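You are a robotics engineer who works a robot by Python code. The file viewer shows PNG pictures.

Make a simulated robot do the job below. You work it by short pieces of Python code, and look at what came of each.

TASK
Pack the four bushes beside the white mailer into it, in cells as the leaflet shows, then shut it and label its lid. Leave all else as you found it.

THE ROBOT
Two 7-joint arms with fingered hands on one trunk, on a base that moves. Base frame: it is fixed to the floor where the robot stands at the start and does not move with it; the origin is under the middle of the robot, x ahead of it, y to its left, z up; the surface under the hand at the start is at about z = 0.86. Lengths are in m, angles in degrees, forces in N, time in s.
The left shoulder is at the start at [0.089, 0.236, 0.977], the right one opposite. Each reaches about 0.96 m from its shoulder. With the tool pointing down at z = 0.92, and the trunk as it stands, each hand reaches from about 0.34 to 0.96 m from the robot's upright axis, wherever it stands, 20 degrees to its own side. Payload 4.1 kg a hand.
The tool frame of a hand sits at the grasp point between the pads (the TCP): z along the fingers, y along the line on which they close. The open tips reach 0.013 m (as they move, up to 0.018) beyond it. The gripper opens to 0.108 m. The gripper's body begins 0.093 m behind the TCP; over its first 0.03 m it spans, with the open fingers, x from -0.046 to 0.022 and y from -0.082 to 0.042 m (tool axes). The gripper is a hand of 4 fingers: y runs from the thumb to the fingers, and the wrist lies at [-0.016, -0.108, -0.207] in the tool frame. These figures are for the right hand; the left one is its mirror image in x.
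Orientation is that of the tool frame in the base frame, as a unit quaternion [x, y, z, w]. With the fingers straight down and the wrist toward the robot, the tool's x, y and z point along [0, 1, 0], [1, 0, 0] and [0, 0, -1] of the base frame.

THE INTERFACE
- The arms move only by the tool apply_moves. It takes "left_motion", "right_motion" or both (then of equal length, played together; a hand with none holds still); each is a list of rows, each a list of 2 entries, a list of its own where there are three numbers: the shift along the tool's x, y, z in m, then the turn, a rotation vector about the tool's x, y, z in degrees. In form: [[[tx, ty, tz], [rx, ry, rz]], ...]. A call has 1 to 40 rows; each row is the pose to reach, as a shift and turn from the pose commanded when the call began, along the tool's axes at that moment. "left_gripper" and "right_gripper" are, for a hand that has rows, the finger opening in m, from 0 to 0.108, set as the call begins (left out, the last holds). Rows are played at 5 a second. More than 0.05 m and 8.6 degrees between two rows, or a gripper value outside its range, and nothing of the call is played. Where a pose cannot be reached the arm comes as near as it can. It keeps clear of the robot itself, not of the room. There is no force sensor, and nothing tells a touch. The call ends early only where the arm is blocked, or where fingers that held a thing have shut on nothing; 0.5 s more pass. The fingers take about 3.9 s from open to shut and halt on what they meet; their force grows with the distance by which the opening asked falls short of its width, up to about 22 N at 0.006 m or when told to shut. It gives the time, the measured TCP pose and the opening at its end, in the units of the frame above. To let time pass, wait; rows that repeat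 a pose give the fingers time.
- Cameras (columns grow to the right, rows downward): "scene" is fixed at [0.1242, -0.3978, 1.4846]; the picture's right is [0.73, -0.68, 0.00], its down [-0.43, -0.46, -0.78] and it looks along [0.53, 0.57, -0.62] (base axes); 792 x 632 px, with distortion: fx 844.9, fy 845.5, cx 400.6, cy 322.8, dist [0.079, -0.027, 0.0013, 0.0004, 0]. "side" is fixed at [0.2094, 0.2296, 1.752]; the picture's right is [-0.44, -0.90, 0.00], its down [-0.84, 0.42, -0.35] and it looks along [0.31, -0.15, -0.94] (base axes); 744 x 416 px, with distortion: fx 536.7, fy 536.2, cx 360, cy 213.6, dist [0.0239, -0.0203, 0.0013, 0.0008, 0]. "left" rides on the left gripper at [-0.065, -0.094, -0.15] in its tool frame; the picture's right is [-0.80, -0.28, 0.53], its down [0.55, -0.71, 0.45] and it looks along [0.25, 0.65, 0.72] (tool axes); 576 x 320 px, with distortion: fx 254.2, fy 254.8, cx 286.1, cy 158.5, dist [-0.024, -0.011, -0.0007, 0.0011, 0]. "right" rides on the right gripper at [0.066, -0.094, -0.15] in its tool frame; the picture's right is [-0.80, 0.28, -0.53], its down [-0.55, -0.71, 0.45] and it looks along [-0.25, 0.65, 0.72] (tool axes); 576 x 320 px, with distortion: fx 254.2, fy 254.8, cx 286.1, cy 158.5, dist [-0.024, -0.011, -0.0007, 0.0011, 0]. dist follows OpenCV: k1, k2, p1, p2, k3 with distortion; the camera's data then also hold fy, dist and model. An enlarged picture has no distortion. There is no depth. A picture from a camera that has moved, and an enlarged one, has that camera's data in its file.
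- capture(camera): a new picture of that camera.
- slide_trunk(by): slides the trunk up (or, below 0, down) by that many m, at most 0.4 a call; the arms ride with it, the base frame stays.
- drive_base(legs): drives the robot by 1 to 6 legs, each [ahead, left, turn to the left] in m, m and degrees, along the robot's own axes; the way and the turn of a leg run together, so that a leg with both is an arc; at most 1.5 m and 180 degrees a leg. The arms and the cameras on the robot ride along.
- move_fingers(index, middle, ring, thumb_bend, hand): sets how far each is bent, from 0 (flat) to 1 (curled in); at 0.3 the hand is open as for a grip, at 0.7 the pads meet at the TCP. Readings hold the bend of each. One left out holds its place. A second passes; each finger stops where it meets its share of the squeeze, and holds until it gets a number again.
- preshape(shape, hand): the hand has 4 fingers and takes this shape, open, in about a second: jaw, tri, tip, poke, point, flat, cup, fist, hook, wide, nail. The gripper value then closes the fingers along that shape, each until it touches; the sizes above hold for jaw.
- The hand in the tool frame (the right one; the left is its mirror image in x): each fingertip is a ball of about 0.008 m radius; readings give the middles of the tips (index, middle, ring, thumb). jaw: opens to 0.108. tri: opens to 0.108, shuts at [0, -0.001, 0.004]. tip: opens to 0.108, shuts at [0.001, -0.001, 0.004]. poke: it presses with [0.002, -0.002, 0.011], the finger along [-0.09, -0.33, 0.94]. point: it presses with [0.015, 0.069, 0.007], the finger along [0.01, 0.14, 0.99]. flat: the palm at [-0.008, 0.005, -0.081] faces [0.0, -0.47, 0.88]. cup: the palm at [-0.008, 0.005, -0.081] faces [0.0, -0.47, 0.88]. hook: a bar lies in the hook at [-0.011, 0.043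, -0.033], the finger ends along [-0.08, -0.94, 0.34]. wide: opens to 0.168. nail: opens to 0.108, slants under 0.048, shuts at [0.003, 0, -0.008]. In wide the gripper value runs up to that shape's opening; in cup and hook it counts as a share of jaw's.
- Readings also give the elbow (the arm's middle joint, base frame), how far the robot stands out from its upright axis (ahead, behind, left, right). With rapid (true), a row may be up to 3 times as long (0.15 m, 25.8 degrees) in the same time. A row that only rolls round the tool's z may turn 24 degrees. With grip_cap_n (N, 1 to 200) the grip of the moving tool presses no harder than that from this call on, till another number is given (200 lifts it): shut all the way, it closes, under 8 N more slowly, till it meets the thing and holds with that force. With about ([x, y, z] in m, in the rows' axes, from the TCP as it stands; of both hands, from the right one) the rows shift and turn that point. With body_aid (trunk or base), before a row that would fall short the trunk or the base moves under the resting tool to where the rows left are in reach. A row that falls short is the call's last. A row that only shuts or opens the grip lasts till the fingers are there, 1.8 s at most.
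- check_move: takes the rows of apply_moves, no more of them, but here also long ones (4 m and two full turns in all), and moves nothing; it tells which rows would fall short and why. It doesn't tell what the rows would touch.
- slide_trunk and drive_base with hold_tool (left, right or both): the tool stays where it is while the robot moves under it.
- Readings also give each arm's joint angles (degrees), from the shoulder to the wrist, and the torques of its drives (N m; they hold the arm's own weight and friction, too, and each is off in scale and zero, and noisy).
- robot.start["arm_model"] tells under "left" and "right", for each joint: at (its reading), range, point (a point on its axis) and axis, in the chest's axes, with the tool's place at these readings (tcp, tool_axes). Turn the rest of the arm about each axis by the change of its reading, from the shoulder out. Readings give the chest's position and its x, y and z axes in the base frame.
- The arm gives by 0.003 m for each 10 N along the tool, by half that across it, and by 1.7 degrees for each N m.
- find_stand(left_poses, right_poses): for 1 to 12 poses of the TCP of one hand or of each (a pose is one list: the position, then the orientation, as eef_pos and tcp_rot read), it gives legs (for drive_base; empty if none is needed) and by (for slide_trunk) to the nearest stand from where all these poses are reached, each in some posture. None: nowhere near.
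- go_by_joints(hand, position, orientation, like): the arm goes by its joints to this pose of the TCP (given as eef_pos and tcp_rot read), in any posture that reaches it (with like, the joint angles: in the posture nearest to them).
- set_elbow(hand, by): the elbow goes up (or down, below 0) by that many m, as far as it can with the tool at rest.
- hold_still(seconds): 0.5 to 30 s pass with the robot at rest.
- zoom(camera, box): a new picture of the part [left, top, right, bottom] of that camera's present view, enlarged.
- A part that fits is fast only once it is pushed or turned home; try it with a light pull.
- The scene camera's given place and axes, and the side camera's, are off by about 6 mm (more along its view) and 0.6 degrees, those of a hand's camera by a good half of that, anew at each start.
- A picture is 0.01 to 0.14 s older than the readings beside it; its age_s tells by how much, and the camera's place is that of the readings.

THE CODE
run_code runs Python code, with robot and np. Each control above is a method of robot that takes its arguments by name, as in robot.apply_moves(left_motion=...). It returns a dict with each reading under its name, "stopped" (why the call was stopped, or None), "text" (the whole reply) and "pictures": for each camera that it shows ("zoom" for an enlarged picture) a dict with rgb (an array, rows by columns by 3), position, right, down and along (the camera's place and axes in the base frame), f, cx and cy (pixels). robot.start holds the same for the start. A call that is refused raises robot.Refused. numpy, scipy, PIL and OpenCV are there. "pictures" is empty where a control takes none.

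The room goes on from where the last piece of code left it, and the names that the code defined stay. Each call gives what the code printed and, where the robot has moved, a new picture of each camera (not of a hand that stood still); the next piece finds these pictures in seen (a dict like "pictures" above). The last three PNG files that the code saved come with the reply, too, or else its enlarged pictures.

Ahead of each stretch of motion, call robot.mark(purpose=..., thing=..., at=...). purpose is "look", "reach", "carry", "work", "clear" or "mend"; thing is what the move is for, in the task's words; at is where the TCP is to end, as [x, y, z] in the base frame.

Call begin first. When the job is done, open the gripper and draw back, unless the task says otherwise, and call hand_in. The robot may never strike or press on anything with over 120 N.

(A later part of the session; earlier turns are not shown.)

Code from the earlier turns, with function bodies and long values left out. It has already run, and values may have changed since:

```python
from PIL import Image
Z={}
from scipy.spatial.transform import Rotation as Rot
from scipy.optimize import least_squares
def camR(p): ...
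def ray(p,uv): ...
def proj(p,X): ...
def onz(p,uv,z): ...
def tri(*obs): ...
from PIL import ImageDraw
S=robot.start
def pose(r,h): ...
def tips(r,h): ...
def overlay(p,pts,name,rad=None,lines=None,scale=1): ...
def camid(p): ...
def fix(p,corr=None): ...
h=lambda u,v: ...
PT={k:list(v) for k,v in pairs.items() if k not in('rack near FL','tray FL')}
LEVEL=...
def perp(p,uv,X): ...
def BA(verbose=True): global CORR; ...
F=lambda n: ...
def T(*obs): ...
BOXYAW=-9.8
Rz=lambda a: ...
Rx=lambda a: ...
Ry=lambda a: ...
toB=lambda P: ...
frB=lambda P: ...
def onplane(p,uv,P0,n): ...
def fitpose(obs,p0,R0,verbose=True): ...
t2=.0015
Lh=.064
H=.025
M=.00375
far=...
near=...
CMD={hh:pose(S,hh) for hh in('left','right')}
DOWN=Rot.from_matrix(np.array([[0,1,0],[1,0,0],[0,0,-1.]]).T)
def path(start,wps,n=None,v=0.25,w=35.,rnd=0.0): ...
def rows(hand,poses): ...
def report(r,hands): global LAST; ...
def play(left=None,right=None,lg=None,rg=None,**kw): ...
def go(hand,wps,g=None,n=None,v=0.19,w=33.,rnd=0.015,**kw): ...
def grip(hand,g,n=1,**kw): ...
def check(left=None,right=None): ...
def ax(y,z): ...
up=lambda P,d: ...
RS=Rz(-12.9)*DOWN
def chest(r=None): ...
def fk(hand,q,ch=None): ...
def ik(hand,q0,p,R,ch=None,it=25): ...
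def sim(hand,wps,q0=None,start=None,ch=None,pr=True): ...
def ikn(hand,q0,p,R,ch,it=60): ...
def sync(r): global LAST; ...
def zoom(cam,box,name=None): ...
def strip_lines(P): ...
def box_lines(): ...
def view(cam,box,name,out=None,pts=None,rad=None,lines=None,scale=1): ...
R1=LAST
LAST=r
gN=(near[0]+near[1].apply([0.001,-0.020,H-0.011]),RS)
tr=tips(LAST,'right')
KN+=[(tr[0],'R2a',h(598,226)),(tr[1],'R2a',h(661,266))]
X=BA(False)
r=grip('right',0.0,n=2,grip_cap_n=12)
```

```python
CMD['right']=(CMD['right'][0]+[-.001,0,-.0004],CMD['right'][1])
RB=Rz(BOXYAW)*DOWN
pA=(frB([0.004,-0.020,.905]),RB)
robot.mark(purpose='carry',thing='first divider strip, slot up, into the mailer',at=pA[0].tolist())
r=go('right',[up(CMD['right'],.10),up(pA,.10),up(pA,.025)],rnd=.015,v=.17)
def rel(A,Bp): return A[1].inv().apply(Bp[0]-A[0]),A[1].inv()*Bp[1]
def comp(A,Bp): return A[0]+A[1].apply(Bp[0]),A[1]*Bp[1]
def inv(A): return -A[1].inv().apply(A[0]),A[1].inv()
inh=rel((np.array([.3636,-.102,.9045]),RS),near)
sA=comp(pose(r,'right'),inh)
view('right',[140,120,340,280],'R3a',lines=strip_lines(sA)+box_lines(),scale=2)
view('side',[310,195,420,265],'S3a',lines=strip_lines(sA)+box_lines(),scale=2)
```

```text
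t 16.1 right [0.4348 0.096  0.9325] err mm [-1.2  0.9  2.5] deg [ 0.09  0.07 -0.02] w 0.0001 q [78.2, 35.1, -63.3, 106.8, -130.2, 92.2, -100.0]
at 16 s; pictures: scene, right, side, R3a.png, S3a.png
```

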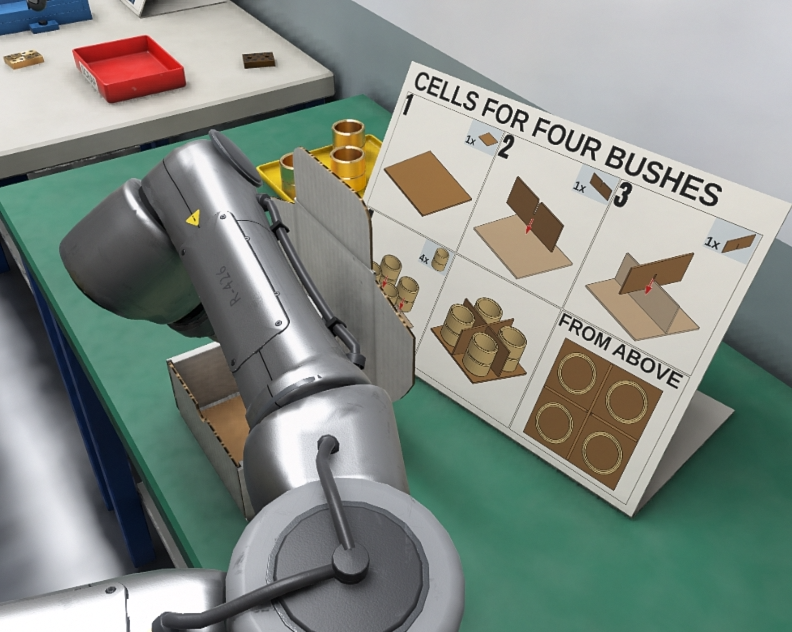

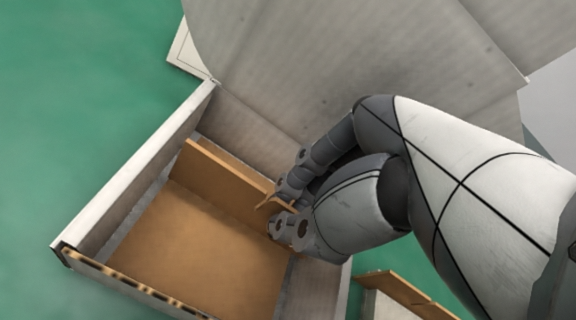

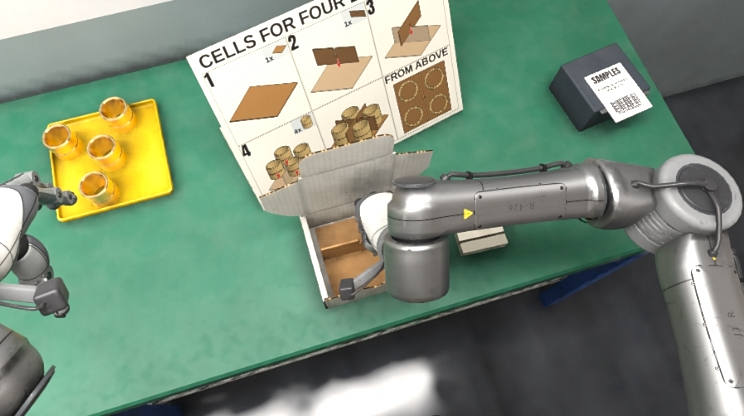

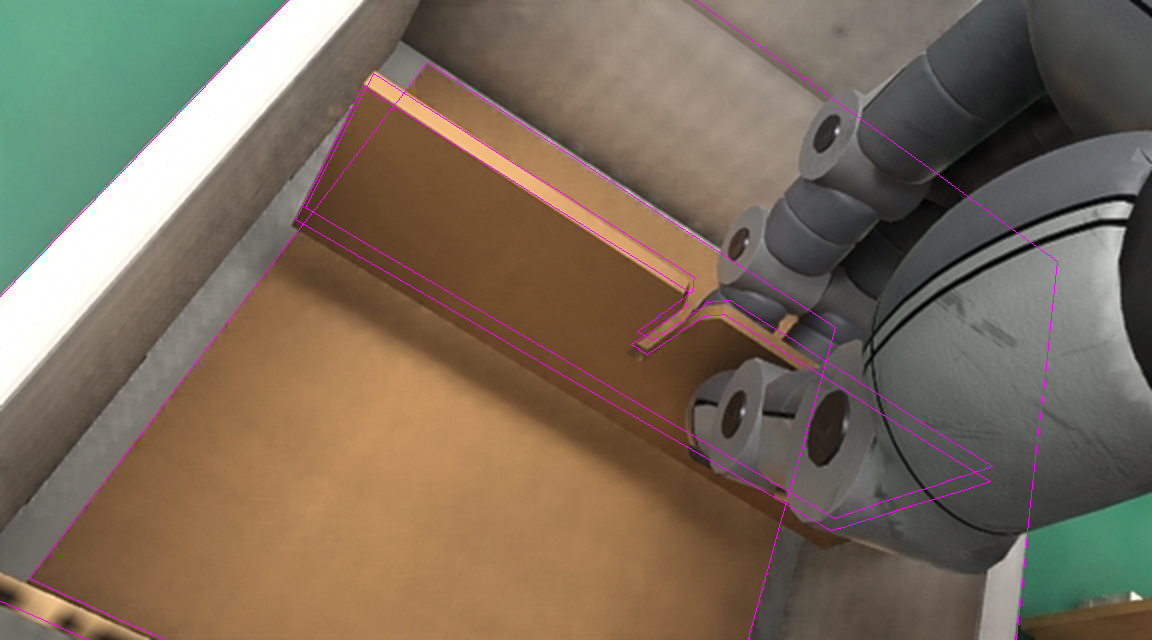

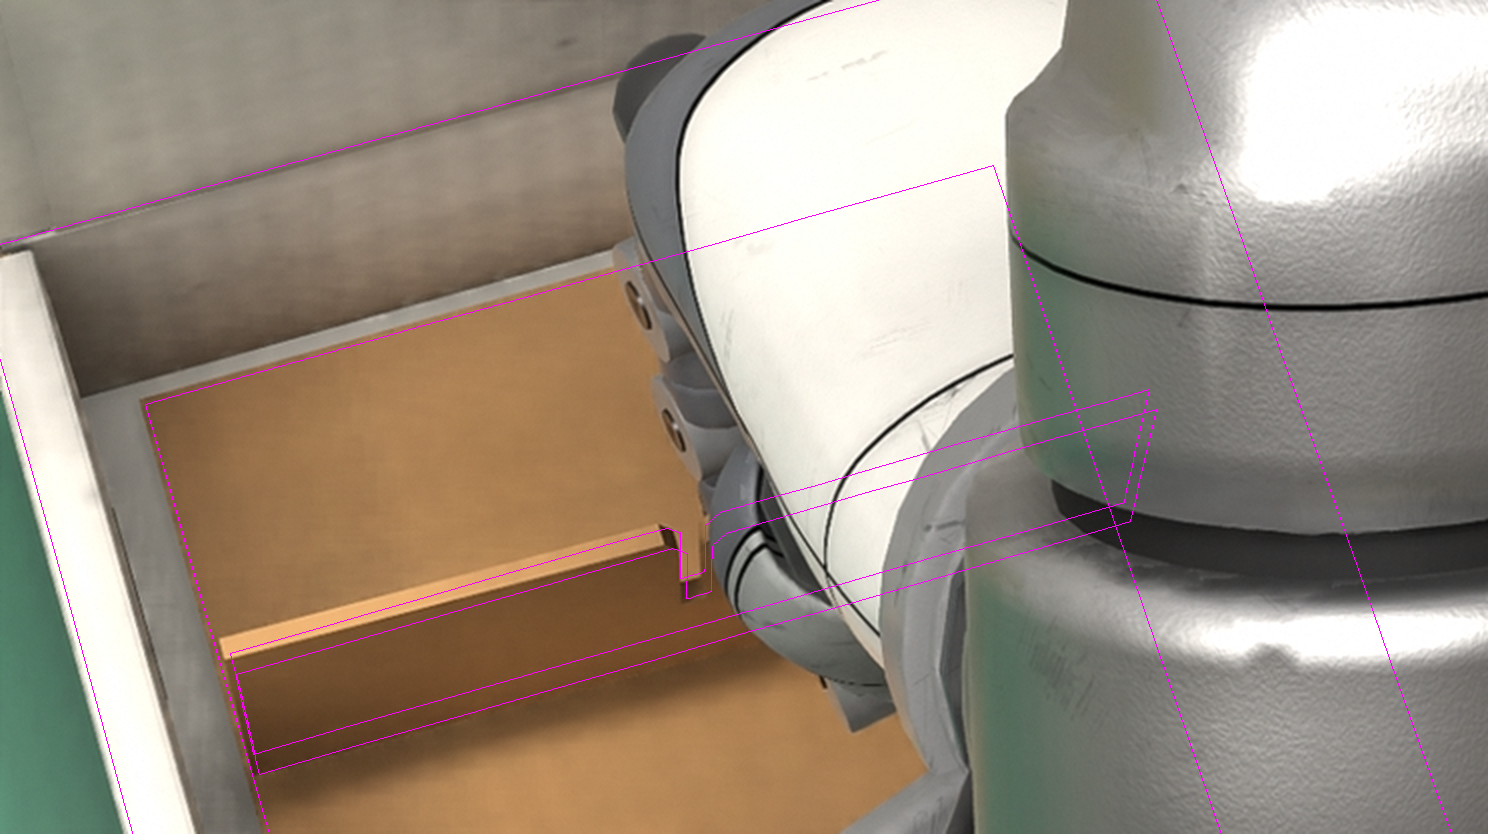

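```python
def now():
    global LAST
    r=robot.capture(camera='side')
    if 'right_eef_pos' in r: LAST=r
    else: print(r.keys())
    return LAST
r=now();print(pose(r,'right')[0],CMD['right'][0],r['right_fingertips'])
sA2=fitpose([('R3a',h(372,71),(t2,Lh,H)),('R3a',h(363,83),(-t2,Lh,H)),('R3a',h(292,225),(-t2,Lh,-H)),('R3a',h(682,294),(-t2,M,H)),('R3a',h(689,280),(t2,M,H)),('R3a',h(627,351),(-t2,.00175,0)),('R3a',h(828,549),(-t2,-Lh,-H)),
('S3a',h(219,639),(t2,Lh,H)),('S3a',h(225,660),(-t2,Lh,H)),('S3a',h(659,524),(t2,M,H)),('S3a',h(664,544),(-t2,M,H)),('S3a',h(683,602),(-t2,.00175,0))],*sA)
print(toB(sA2[0]),(Rz(-BOXYAW)*sA2[1]).as_euler('ZYX',degrees=True))
def enh(n):
    p=dict(F(n));a=p['rgb'].astype(float);p['rgb']=np.clip((a/255)**0.6*300,0,255).astype(np.uint8);return p
overlay(enh('S3a'),None,'a',scale=2)
overlay(enh('S3a'),None,'b',lines=strip_lines(sA2),scale=2)
overlay(enh('R3a'),None,'c',lines=strip_lines(sA2),scale=2)
```

```text
dict_keys(['stopped', 'text', 'taken', 'pictures'])
[0.4348 0.096  0.9325] [0.436  0.0951 0.93  ] [[0.0088, 0.0074, 0.0039], [-0.0088, 0.0072, 0.004], [-0.0263, -0.0058, -0.0708], [0.0016, -0.0068, 0.0028]]
res mm [0.42 0.24 0.62 0.9  0.85 0.43 0.3  0.51 0.38 0.41 0.49 0.64]
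[0.0025 0.0013 0.9171] [-1.9411  2.9037 -1.4015]
at 16 s; pictures: a.png, b.png, c.png
```

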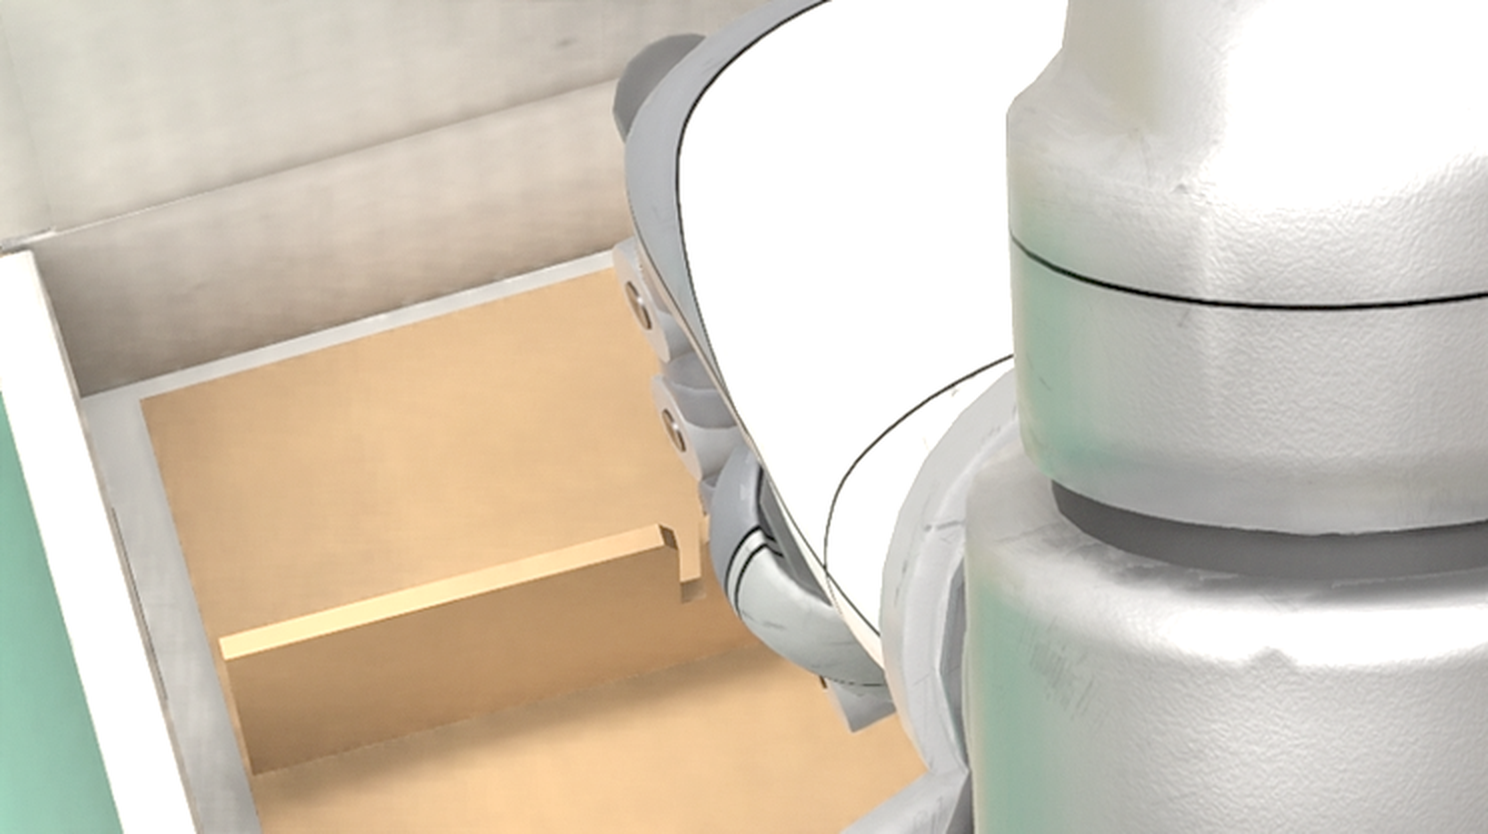

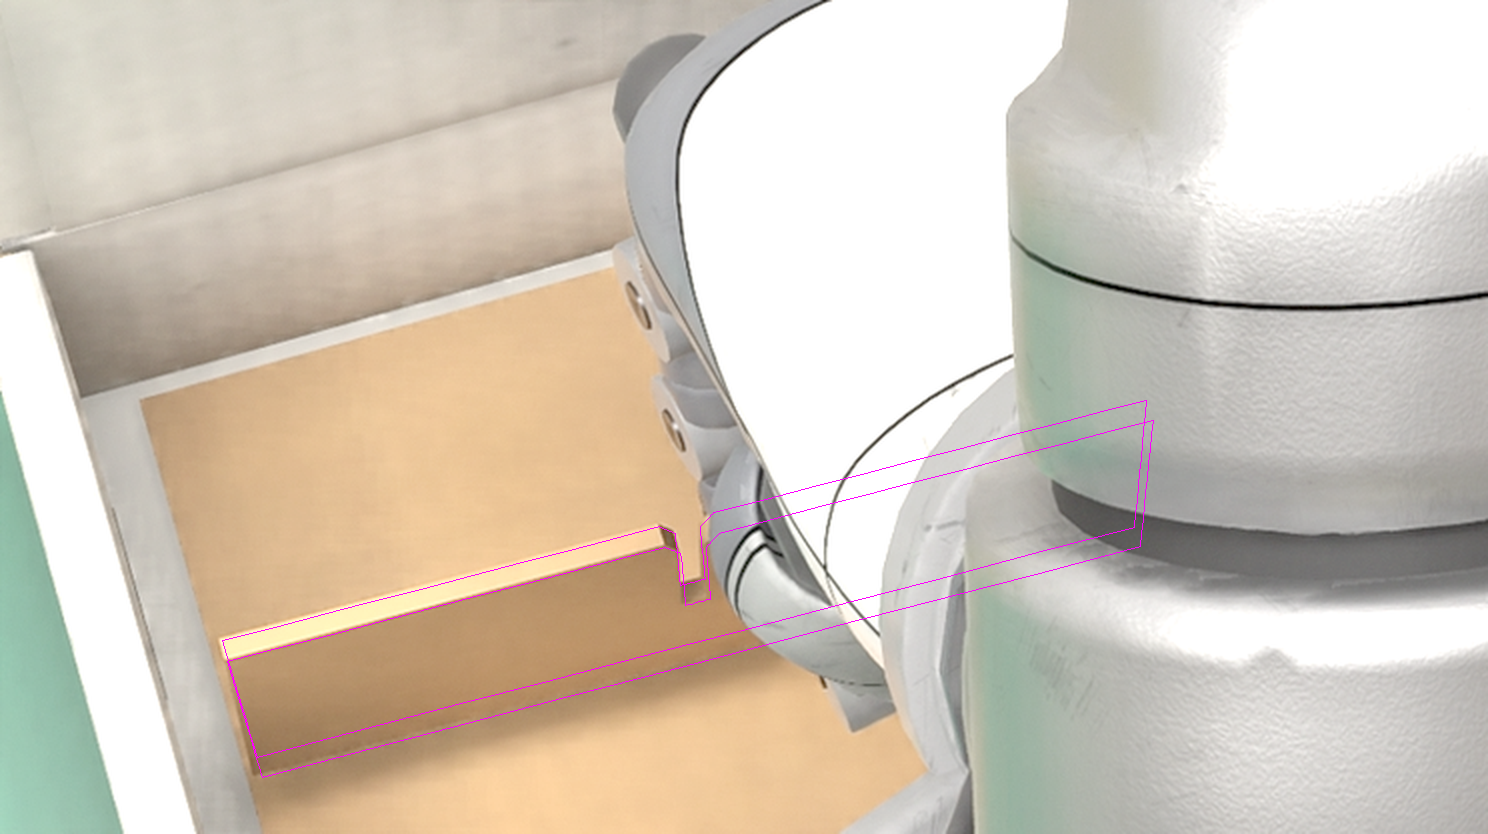

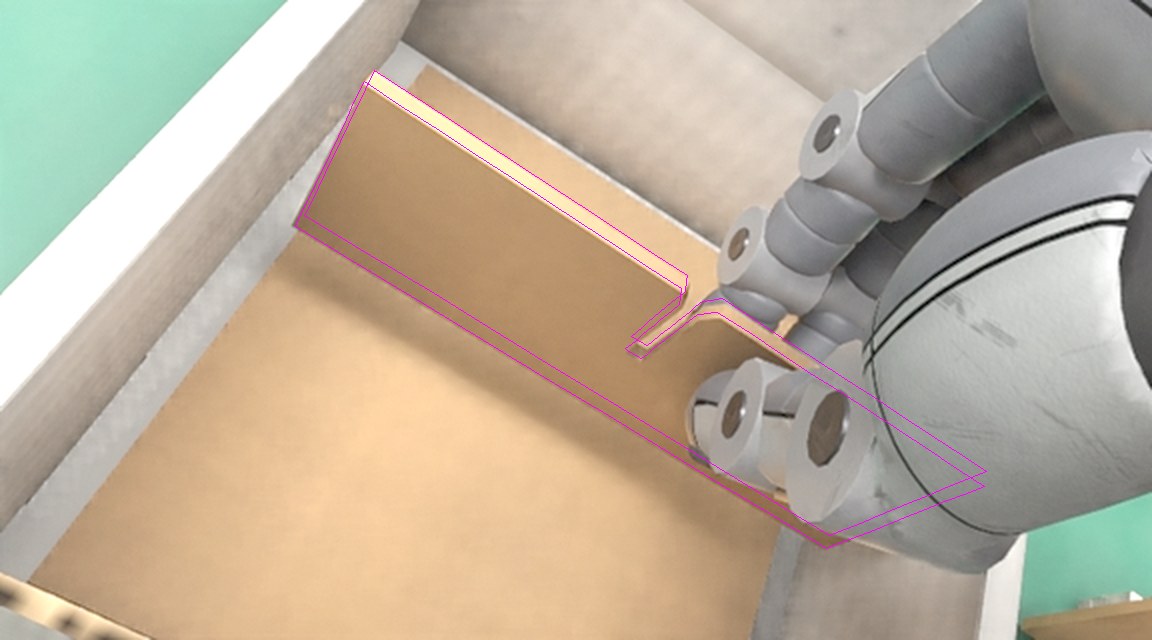

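```python
Lh=.0643
def fitpose(obs,p0,R0,verbose=True,sig=.001):
    names=sorted({a for a,_,_ in obs});Fs={a:F(a) for a in names}
    def res(x):
        R=Rot.from_rotvec(x[3:6])*R0;off={a:x[6+3*i:9+3*i] for i,a in enumerate(names)}
        return np.concatenate([perp(Fs[a],uv,x[:3]+off[a]+R.apply(m))/.0002 for a,uv,m in obs]+[x[6:]/sig,(x[:3]-p0)/.05,x[3:6]/.5])
    s=least_squares(res,np.r_[p0,np.zeros(3+3*len(names))],x_scale=[.001]*3+[.01]*3+[.001]*3*len(names))
    if verbose:
        print('res mm',(np.linalg.norm(s.fun[:3*len(obs)].reshape(-1,3),axis=1)*.2).round(2),'off',names,s.x[6:])
        print('sd deg',np.degrees(np.sqrt(np.diag(np.linalg.inv(s.jac.T@s.jac)))[3:6]))
    return s.x[:3],Rot.from_rotvec(s.x[3:6])*R0
sA2=fitpose([('R3a',h(372,71),(t2,Lh,H)),('R3a',h(363,83),(-t2,Lh,H)),('R3a',h(292,225),(-t2,Lh,-H)),('R3a',h(682,294),(-t2,M,H)),('R3a',h(689,280),(t2,M,H)),('R3a',h(627,351),(-t2,.00175,0)),('R3a',h(828,549),(-t2,-Lh,-H)),
('S3a',h(219,639),(t2,Lh,H)),('S3a',h(225,660),(-t2,Lh,H)),('S3a',h(659,524),(t2,M,H)),('S3a',h(664,544),(-t2,M,H)),('S3a',h(683,602),(-t2,.00175,0)),('S3a',h(253,775),(-t2,Lh,-H))],*sA)
def showB(s): print('box frame',toB(s[0]),(Rz(-BOXYAW)*s[1]).as_euler('ZYX',degrees=True))
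showB(sA2)
print(toB(T(('R3a',h(425,64)),('S3a',h(140,399)),('box_sc',(437,212)))[0]))
```

```text
res mm [0.1  0.15 0.03 0.29 0.11 0.09 0.19 0.12 0.16 0.03 0.11 0.08 0.26] off ['R3a', 'S3a'] [-0.0006 -0.0002 -0.0002  0.0006  0.0002  0.0002]
sd deg [0.1311 0.1816 0.1115]
box frame [0.0023 0.0014 0.9181] [-1.5551  2.2856 -0.7365]
[0.0688 0.0662 0.8658]
at 16 s; pictures: none, as the robot has not moved
```

```python
tgt=(frB([0.003,0.0,.866+H-.0005]),Rz(BOXYAW))
pA=comp(comp(tgt,inv(sA2)),CMD['right'])
robot.mark(purpose='carry',thing='first divider strip, slot up, into the mailer',at=pA[0].tolist())
r=go('right',[pA],n=6)
view('right',[140,120,340,280],'R4a',lines=strip_lines(tgt)+box_lines(),scale=2)
view('side',[310,195,420,265],'S4a',scale=2)
overlay(enh('R4a'),None,'R4a',scale=2);overlay(enh('S4a'),None,'S4a',scale=2)
```

```text
t 17.8 right [0.4357 0.0946 0.9031] err mm [-0.8  1.2  0.9] deg [-0.11  0.    0.23] w 0.0009 q [75.9, 35.5, -65.6, 108.6, -135.0, 89.0, -99.1]
at 18 s; pictures: scene, right, side, R4a.png, S4a.png
```

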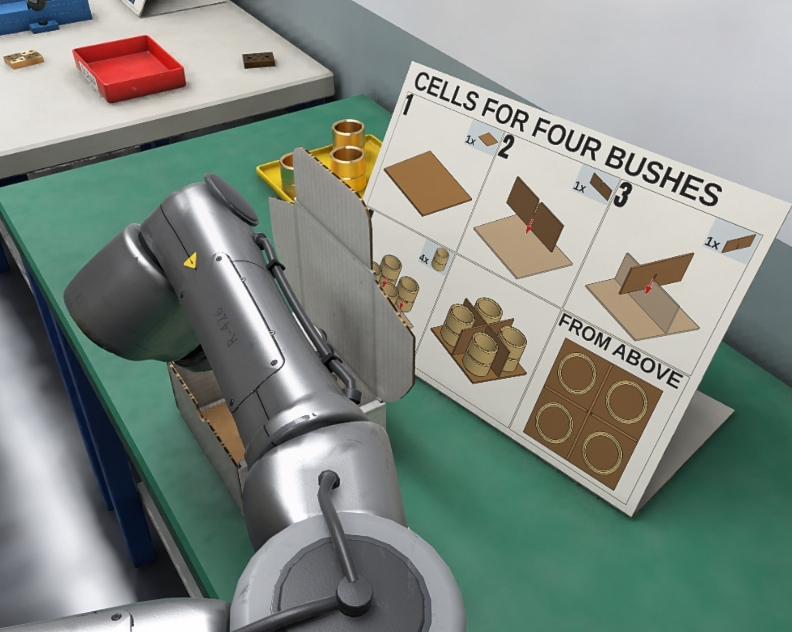

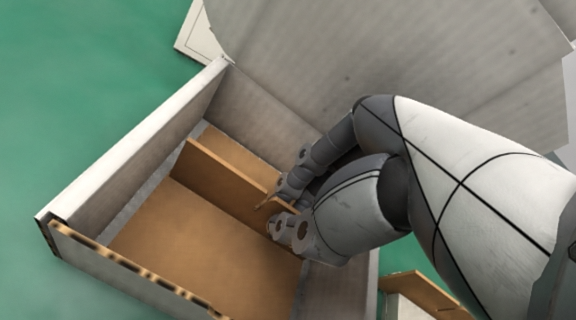

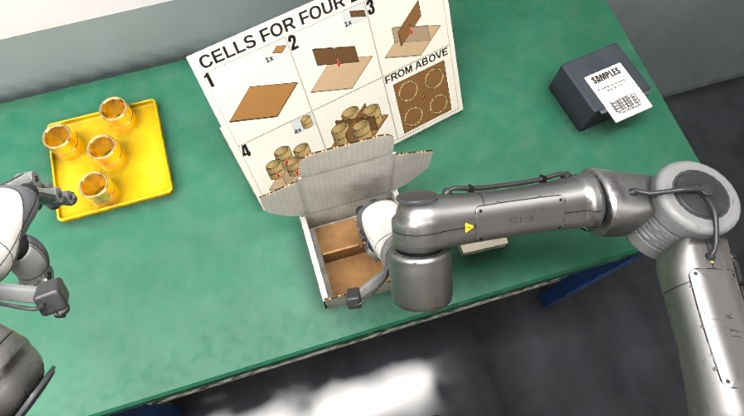

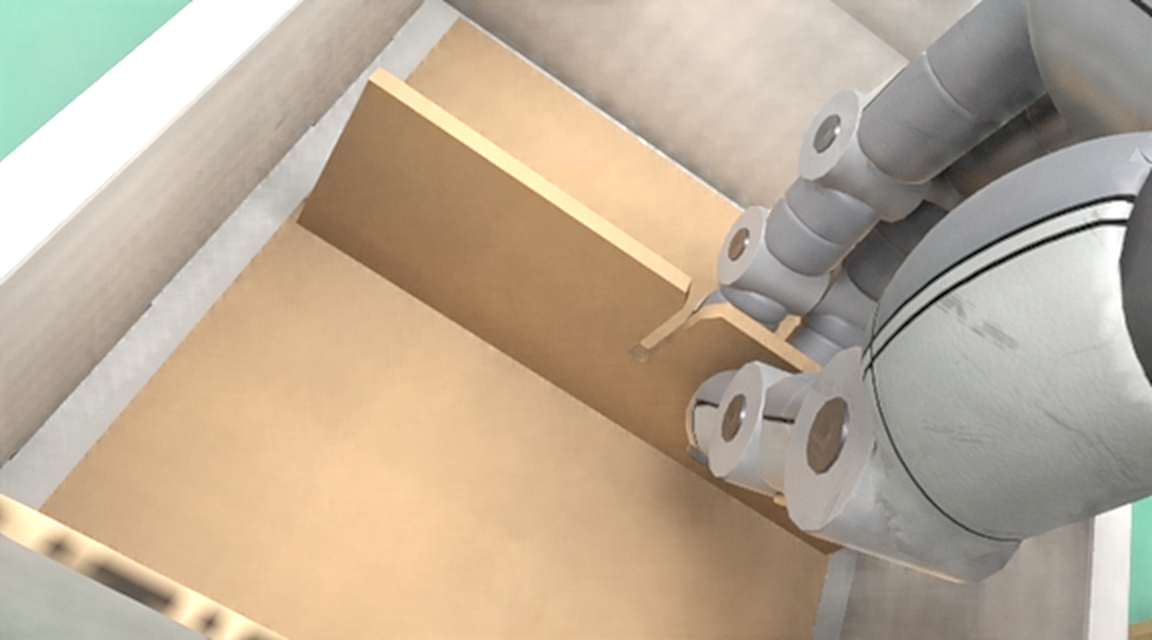

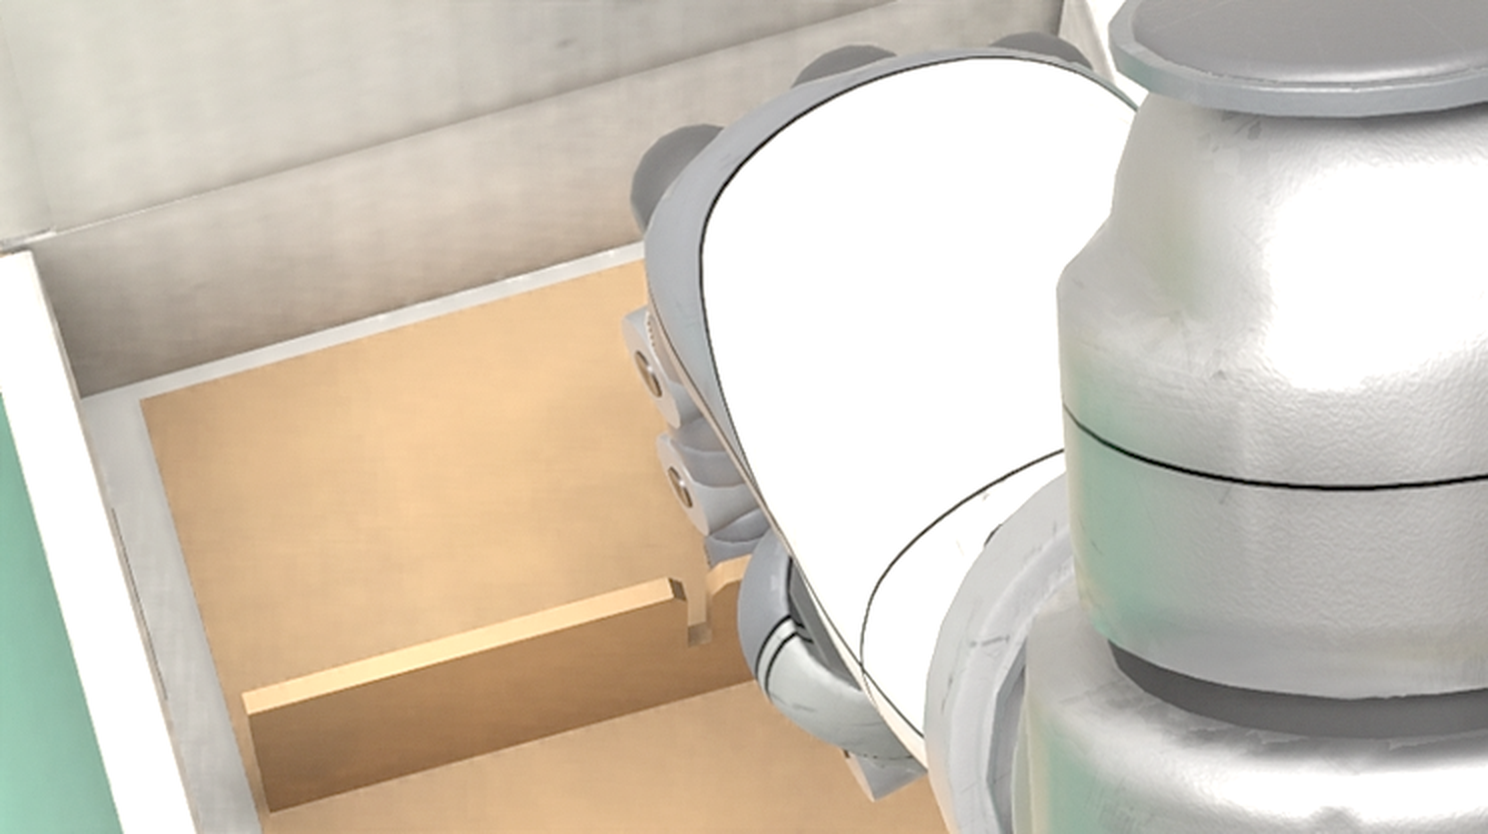

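```python
sA3=fitpose([('R4a',h(378,67),(t2,Lh,H)),('R4a',h(369,79),(-t2,Lh,H)),('R4a',h(297,221),(-t2,Lh,-H)),('R4a',h(685,294),(-t2,M,H)),('R4a',h(692,280),(t2,M,H)),('R4a',h(628,352),(-t2,.00175,0)),('R4a',h(827,555),(-t2,-Lh,-H)),
('S4a',h(242,694),(t2,Lh,H)),('S4a',h(247,714),(-t2,Lh,H)),('S4a',h(668,577),(t2,M,H)),('S4a',h(673,597),(-t2,M,H)),('S4a',h(689,646),(-t2,.00175,0)),('S4a',h(270,812),(-t2,Lh,-H))],*tgt)
showB(sA3);print(LAST['right_fingertips'])
```

```text
res mm [0.15 0.13 0.22 0.2  0.1  0.06 0.03 0.09 0.07 0.11 0.21 0.17 0.19] off ['R4a', 'S4a'] [-0.0006 -0.0003 -0.0002  0.0006  0.0003  0.0002]
sd deg [0.129  0.1809 0.1116]
box frame [0.0037 0.     0.8909] [-0.9314  0.303  -0.1038]
[[0.0088, 0.0074, 0.0039], [-0.0099, 0.0074, 0.0043], [-0.0263, -0.0058, -0.0708], [0.0013, -0.0082, 0.0035]]
at 18 s; pictures: none, as the robot has not moved
```

```python
robot.mark(purpose='clear',thing='first divider strip',at=up(pA,.07)[0].tolist())
r=grip('right',0.024,n=2)
print(r['right_fingertips'])
view('side',[310,195,420,265],'S5a',lines=strip_lines(sA3))
```

```text
t 19.6 right [0.4349 0.0936 0.9032] err mm [-1.6  0.2  1. ] deg [ 0.13 -0.09  0.15] w 0.024 q [75.8, 35.6, -65.6, 108.7, -135.0, 88.9, -99.1]
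[[0.01, 0.0197, 0.0052], [-0.0103, 0.02, 0.0029], [-0.0273, -0.0078, -0.0603], [-0.0009, -0.0199, 0.0024]]
at 20 s; pictures: scene, right, side, S5a.png
```

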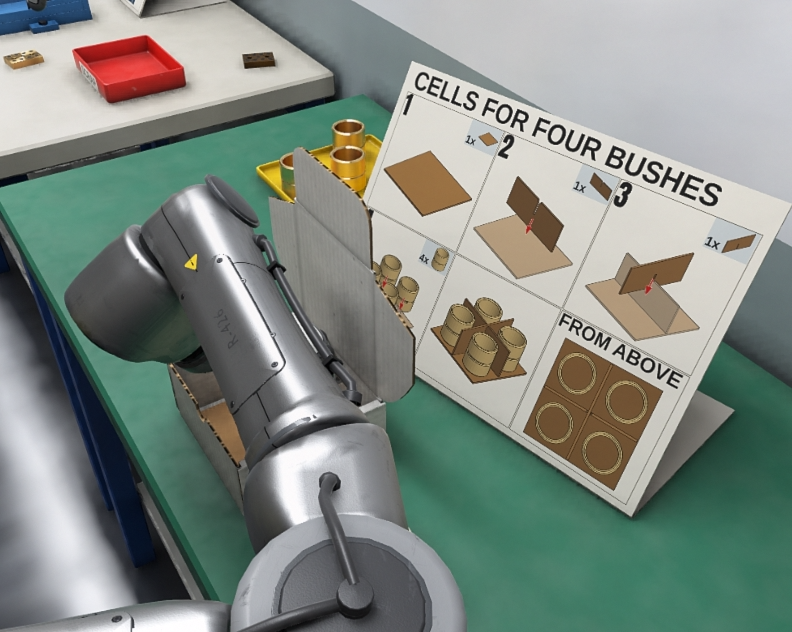

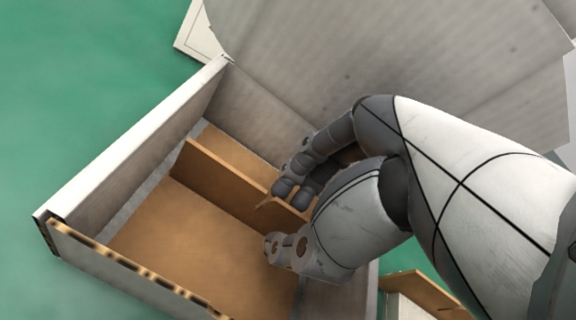

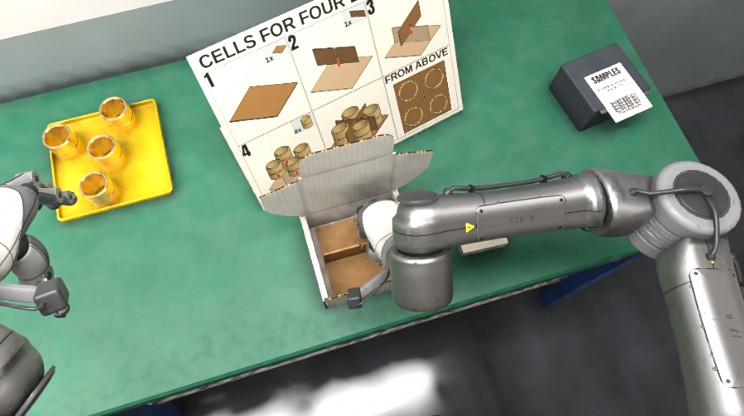

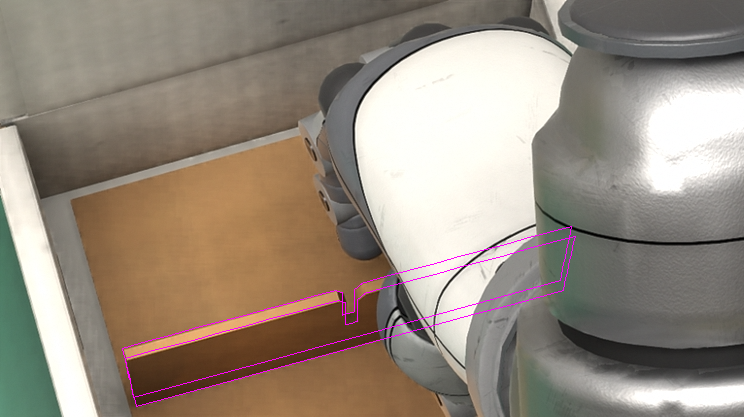

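```python
def snap(cam,name=None):
    p=robot.capture(camera=cam)['pictures'][cam];p['cam']=cam
    if name:Z[name]=p
    return p
snap('scene','sc');snap('side','si')
tp,tR,P,A=fk('right',LAST['right_joint angles']);print(tp,P,A)
cap=T(('sc',(232,197)),('si',(416,197)));print(cap,cap[0]-P[5],(cap[0]-P[5])@A[5])
def spheres(hand,q,ch=None):
    tp,tR,P,A=fk(hand,q,ch);sg=1 if hand=='right' else -1
    W=P[5];E=P[3];a6=A[5]
    s=[]
    for t in np.linspace(0,1,9): s.append((W+(E-W)*t-a6*0.062*min(1,(1-t)*2),0.04+0.02*t))
    s+=[(W,.06),(W+tR@[0,.03,.04],.05),(tp+tR@[sg*.066,-.100,-.158],.024)]
    return s
def drawsph(p,ss,name):
    im=Image.fromarray(p['rgb']);d=ImageDraw.Draw(im)
    for c,rad in ss:
        uv=proj(p,c)[0];r=rad*p['f']/((c-p['position'])@p['along']);d.ellipse([uv[0]-r,uv[1]-r,uv[0]+r,uv[1]+r],outline=(255,0,0))
    im.save(name+'.png')
drawsph(F('sc'),spheres('right',LAST['right_joint angles']),'a');drawsph(F('si'),spheres('right',LAST['right_joint angles']),'b')
drawsph(F('side0'),spheres('left',S['left_joint angles'],chest(S)),'c')
```

```text
[0.4329 0.0931 0.9071] [[-0.0969  0.0234  1.1525]
 [-0.0906 -0.0482  1.1682]
 [ 0.0039 -0.1119  1.1534]
 [ 0.2422 -0.2344  1.1207]
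 [ 0.301  -0.1415  1.1277]
 [ 0.3141  0.0912  1.1087]
 [ 0.3488  0.0867  1.0664]] [[-0.199  -0.9343  0.296 ]
 [-0.2998 -0.2296 -0.9259]
 [ 0.8225 -0.554  -0.1289]
 [ 0.0734 -0.1215  0.9899]
 [ 0.2706  0.9577  0.0974]
 [-0.7306  0.2703 -0.6271]
 [ 0.6319 -0.0801 -0.7708]]
(array([0.3934, 0.0679, 1.1715]), array([0.0006, 0.0006])) [ 0.0793 -0.0233  0.0628] -0.10361421071375833
at 20 s; pictures: a.png, b.png, c.png
```

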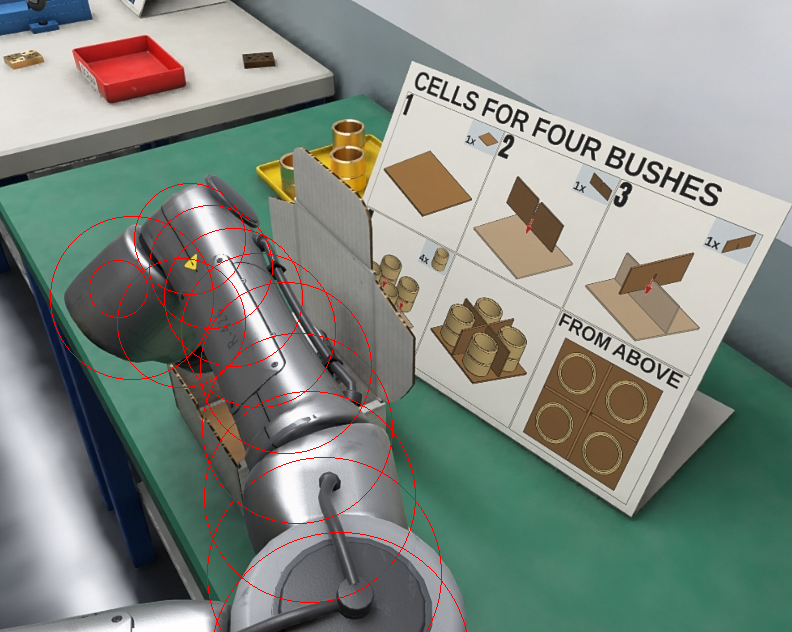

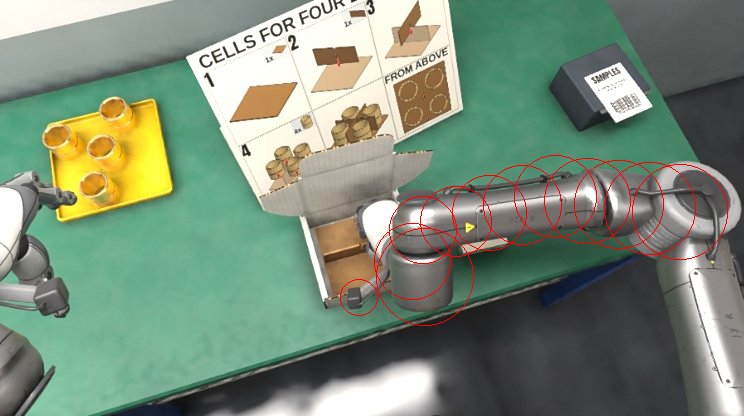

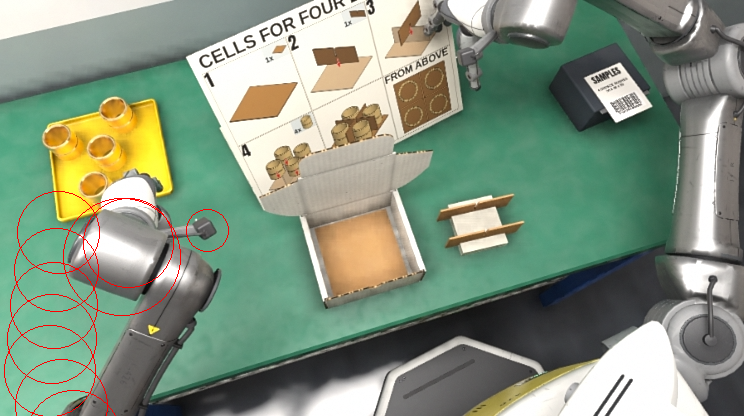

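```python
def handsph(hand,tipsT):
    m=np.array([1 if hand=='right' else -1,1,1]);s=[]
    for c,rad in [((-.013,.008,-.092),.036),((-.014,-.025,-.115),.036),((.003,-.035,-.078),.023),((-.016,-.06,-.148),.044),((.066,-.100,-.158),.022),((.035,-.085,-.16),.014)]: s.append((np.array(c)*m,rad))
    for i,b in enumerate([(.011,.028,-.072),(-.012,.031,-.072),(-.036,.028,-.074),(0,-.042,-.062)]):
        b=np.array(b)*m;t=np.array(tipsT[i])
        for k in np.linspace(0,1,7): s.append((t+(b-t)*k+np.array([0,(.004 if i<3 else -.004)*np.sin(np.pi*k),0]),.008+.004*k))
        if i<3 and t[2]<-.04: s+= [(np.array([t[0],.012,-.028]),.011),(np.array([t[0],-.008,-.04]),.010)]
    return s
def spheres(hand,q,ch=None,tipsT=None,P0=None):
    tp,tR,P,A=fk(hand,q,ch);sg=1 if hand=='right' else -1
    if P0 is not None: tp,tR=P0[0],P0[1].as_matrix()
    W=P[5];E=P[3];a6=A[5]*sg
    s=[(W+(E-W)*t-a6*0.066*min(1,(1-t)*2),0.042+0.015*t) for t in np.linspace(0,1,9)]
    s+=[(W,.06),(W-a6*.085,.032)]
    s+=[(tp+tR@c,rad) for c,rad in handsph(hand,tipsT if tipsT is not None else LAST[hand+'_fingertips'])]
    return s
OBS={'lid':([.0705,-.073,.93],[.0765,.073,1.137]),'wingL':([.0705,.073,.935],[.0765,.132,1.06]),'wingR':([.0705,-.132,.935],[.0765,-.073,1.06]),
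'wallF':([-.0735,-.084,.86],[-.070,.084,.932]),'wallB':([.0705,-.084,.86],[.074,.084,.932]),'wallL':([-.0735,.075,.86],[.0735,.084,.932]),'wallR':([-.0735,-.084,.86],[.0735,-.075,.932]),
'table':([-.12,-.63,.80],[.55,.8,.86])}
LF0=X['leaf BL'];LFa=X['leaf BR']-LF0;LFw=np.linalg.norm(LFa);LFa/=LFw;LFb=X['p1 L']-LF0;LFb-=LFa*(LFb@LFa);LFb/=np.linalg.norm(LFb)
def clear(ss):
    Cw=np.array([c for c,_ in ss]);rr=np.array([r for _,r in ss]);C=toB(Cw);o={}
    for k,(lo,hi) in OBS.items():
        d=np.linalg.norm(C-np.clip(C,lo,hi),axis=1)-rr;o[k]=(d.min(),d.argmin())
    D=Cw-LF0;Q=np.outer(np.clip(D@LFa,0,LFw),LFa)+np.outer(np.clip(D@LFb,0,.325),LFb);d=np.linalg.norm(D-Q,axis=1)-rr;o['leaflet']=(d.min(),d.argmin())
    return o
def dry(hand,wps,tipsT=None,start=None,q0=None,thr=.03,**kw):
    wps=[(np.array(p,float),R) for p,R in wps]
    q=np.array(q0 if q0 is not None else LAST[hand+'_joint angles']);worst={};em=0
    for i,P0 in enumerate(path(start or CMD[hand],wps,n=40,v=.19,w=33.,rnd=kw.get('rnd',.015))):
        q,e=ik(hand,q,*P0);em=max(em,e)
        for k,(d,j) in clear(spheres(hand,q,None,tipsT,P0)).items():
            if d<worst.get(k,(thr,))[0]: worst[k]=(round(float(d),4),'sph',int(j),'row',i)
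    print(hand,'q',q.round(0),'ikerr',round(em,4),'elbow',fk(hand,q)[2][3].round(2),worst);return q
gF=(far[0]+far[1].apply([0.0012,-0.030,H-0.0105]),RS)
wp=[up(CMD['right'],.065),up(gF,.065),gF]
dry('right',wp)
robot.mark(purpose='reach',thing='second divider strip',at=gF[0].tolist())
r=go('right',wp,rnd=.012,v=.15)
view('right',[140,120,340,280],'R5a',lines=strip_lines(far),pts=tips(r,'right'),rad=.008)
```

```text
right q [  65.   64.  -60.  113. -127.   75. -114.] ikerr 0.0001 elbow [ 0.1  -0.38  1.14] {'lid': (0.0223, 'sph', 11, 'row', 13), 'wallF': (0.0258, 'sph', 44, 'row', 0), 'wallB': (0.0279, 'sph', 27, 'row', 0), 'wallR': (0.0152, 'sph', 38, 'row', 1), 'wingR': (0.0183, 'sph', 11, 'row', 18)}
t 23.6 right [ 0.4101 -0.124   0.9065] err mm [-1.6 -1.2  1.3] deg [ 0.09  0.07 -0.01] w 0.0245 q [65.4, 65.2, -60.1, 114.0, -126.0, 74.9, -113.3]
at 24 s; pictures: scene, right, side, R5a.png
```

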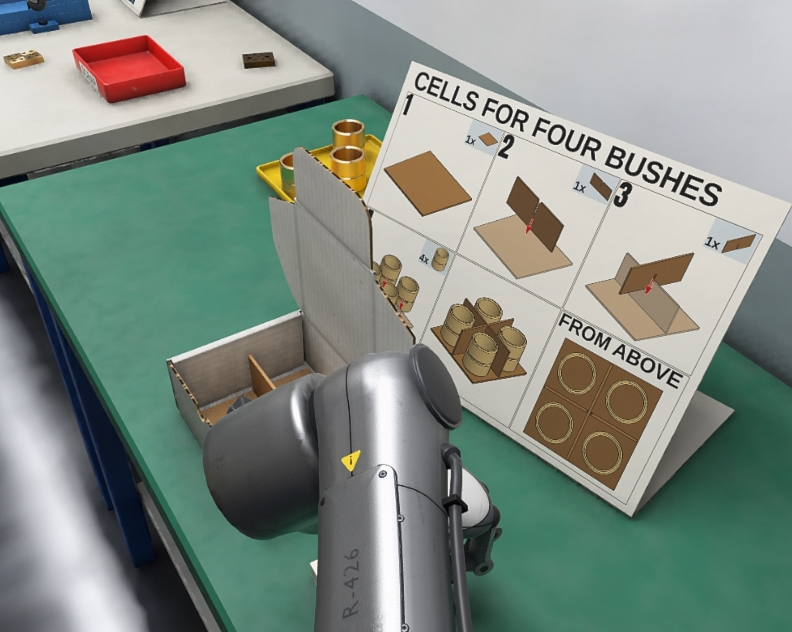

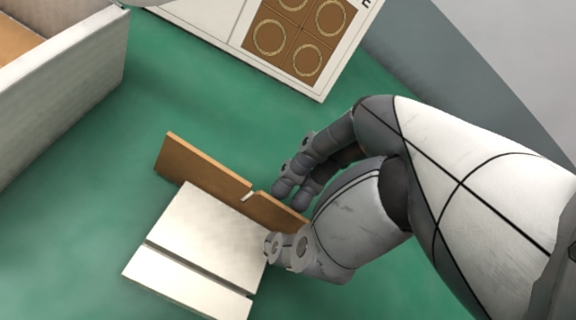

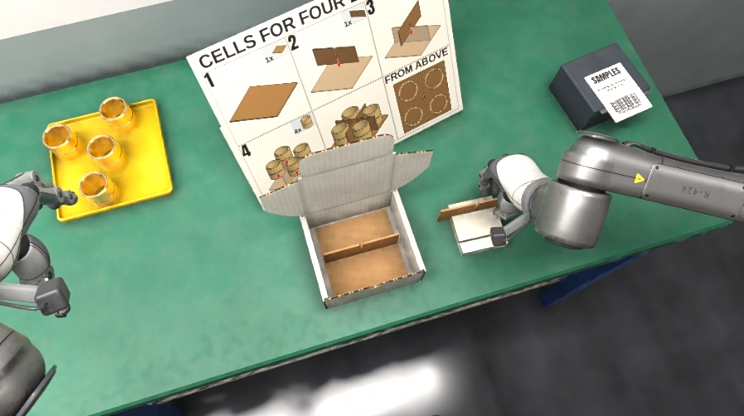

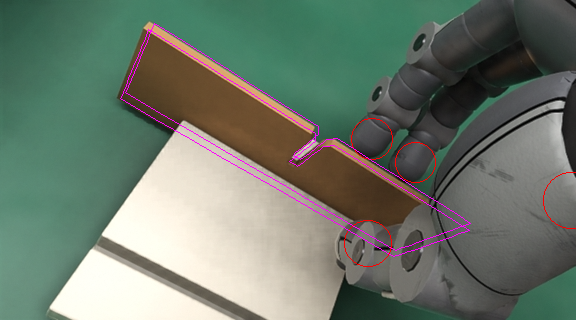

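```python
TRI_R=[[0.009,0.008,0.004],[-0.01,0.008,0.004],[-0.027,-0.007,-0.062],[0.001,-0.008,0.003]]
TRI_L=(np.array(TRI_R)*[-1,1,1]).tolist()
RzB=Rz(BOXYAW)
RLi=RzB*Rz(-90)*DOWN
for hp,yaw,pit in [((-.02,-.08,1.17),0,0),((-.01,-.08,1.17),0,20),((-.02,-.12,1.12),0,20)]:
    G=RzB*Rz(yaw)*Ry(pit)
    hR=(frB(hp),G*ax([1,0,0],[0,1,0]));hL=(hR[0]+G.apply([0,.029,.040]),G*ax([1,0,0],[0,-1,0]))
    print(hp,pit)
    dry('right',[up(gF,.05),hR],TRI_R)
    pre=(hL[0]+G.apply([0,.06,0]),hL[1])
    q=dry('left',[pre,hL],TRI_L)
    dry('left',[(frB([-.007,0,1.02]),RLi),(frB([-.007,0,.906]),RLi)],TRI_L,start=hL,q0=q)
    check(left=[CMD['left'],pre,hL],right=[up(gF,.05),hR,hR])
```

```text
(-0.02, -0.08, 1.17) 0
right q [  44.   61.  -31.  117. -101.   19.  -89.] ikerr 0.0002 elbow [ 0.06 -0.39  1.05] {}
left q [ 40.  20. -19. 138.  34. -65. 111.] ikerr 0.0002 elbow [0.28 0.45 0.9 ] {}
left q [ 55.  41. -45. 114.  83. -74. -14.] ikerr 0.0001 elbow [0.34 0.53 1.02] {'lid': (0.0048, 'sph', 37, 'row', 20), 'wingL': (0.0189, 'sph', 14, 'row', 39)}
every row is in reach
left fingertips at the last pose, as now bent (base frame): [[0.464, 0.055, 1.221], [0.465, 0.054, 1.202], [0.466, 0.058, 1.184], [0.344, 0.077, 1.205]]
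right fingertips at the last pose, as now bent (base frame): [[0.421, 0.041, 1.181], [0.421, 0.04, 1.161], [0.383, -0.018, 1.144], [0.382, 0.046, 1.17]]
(-0.01, -0.08, 1.17) 20
right q [ 50.  62. -33. 115. -94.  32. -76.] ikerr 0.0002 elbow [ 0.07 -0.39  1.08] {}
left q [ 47.  28. -20. 134.  45. -71. 131.] ikerr 0.0002 elbow [0.32 0.48 0.95] {}
left q [ 53.  39. -43. 114.  82. -77. -15.] ikerr 0.0002 elbow [0.34 0.52 1.01] {'lid': (-0.0103, 'sph', 37, 'row', 18), 'wingL': (0.0189, 'sph', 14, 'row', 39)}
every row is in reach
left fingertips at the last pose, as now bent (base frame): [[0.487, 0.051, 1.198], [0.482, 0.052, 1.179], [0.476, 0.057, 1.162], [0.369, 0.073, 1.224]]
right fingertips at the last pose, as now bent (base frame): [[0.433, 0.039, 1.174], [0.427, 0.039, 1.155], [0.384, -0.019, 1.148], [0.392, 0.044, 1.177]]
(-0.02, -0.12, 1.12) 20
right q [ 40.  66. -33. 116. -83.  25. -92.] ikerr 0.0002 elbow [ 0.02 -0.4   1.06] {}
left q [ 42.  21. -26. 134.  35. -70. 128.] ikerr 0.0002 elbow [0.29 0.44 0.9 ] {}
left q [ 55.  41. -46. 114.  83. -74. -14.] ikerr 0.0002 elbow [0.34 0.53 1.02] {'lid': (-0.0096, 'sph', 11, 'row', 18), 'wingL': (0.0189, 'sph', 14, 'row', 39)}
every row is in reach
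left fingertips at the last pose, as now bent (base frame): [[0.471, 0.013, 1.148], [0.465, 0.014, 1.129], [0.46, 0.019, 1.112], [0.353, 0.035, 1.174]]
right fingertips at the last pose, as now bent (base frame): [[0.417, 0.001, 1.123], [0.41, 0.001, 1.105], [0.367, -0.056, 1.098], [0.376, 0.006, 1.127]]
at 24 s; pictures: scene, side
```

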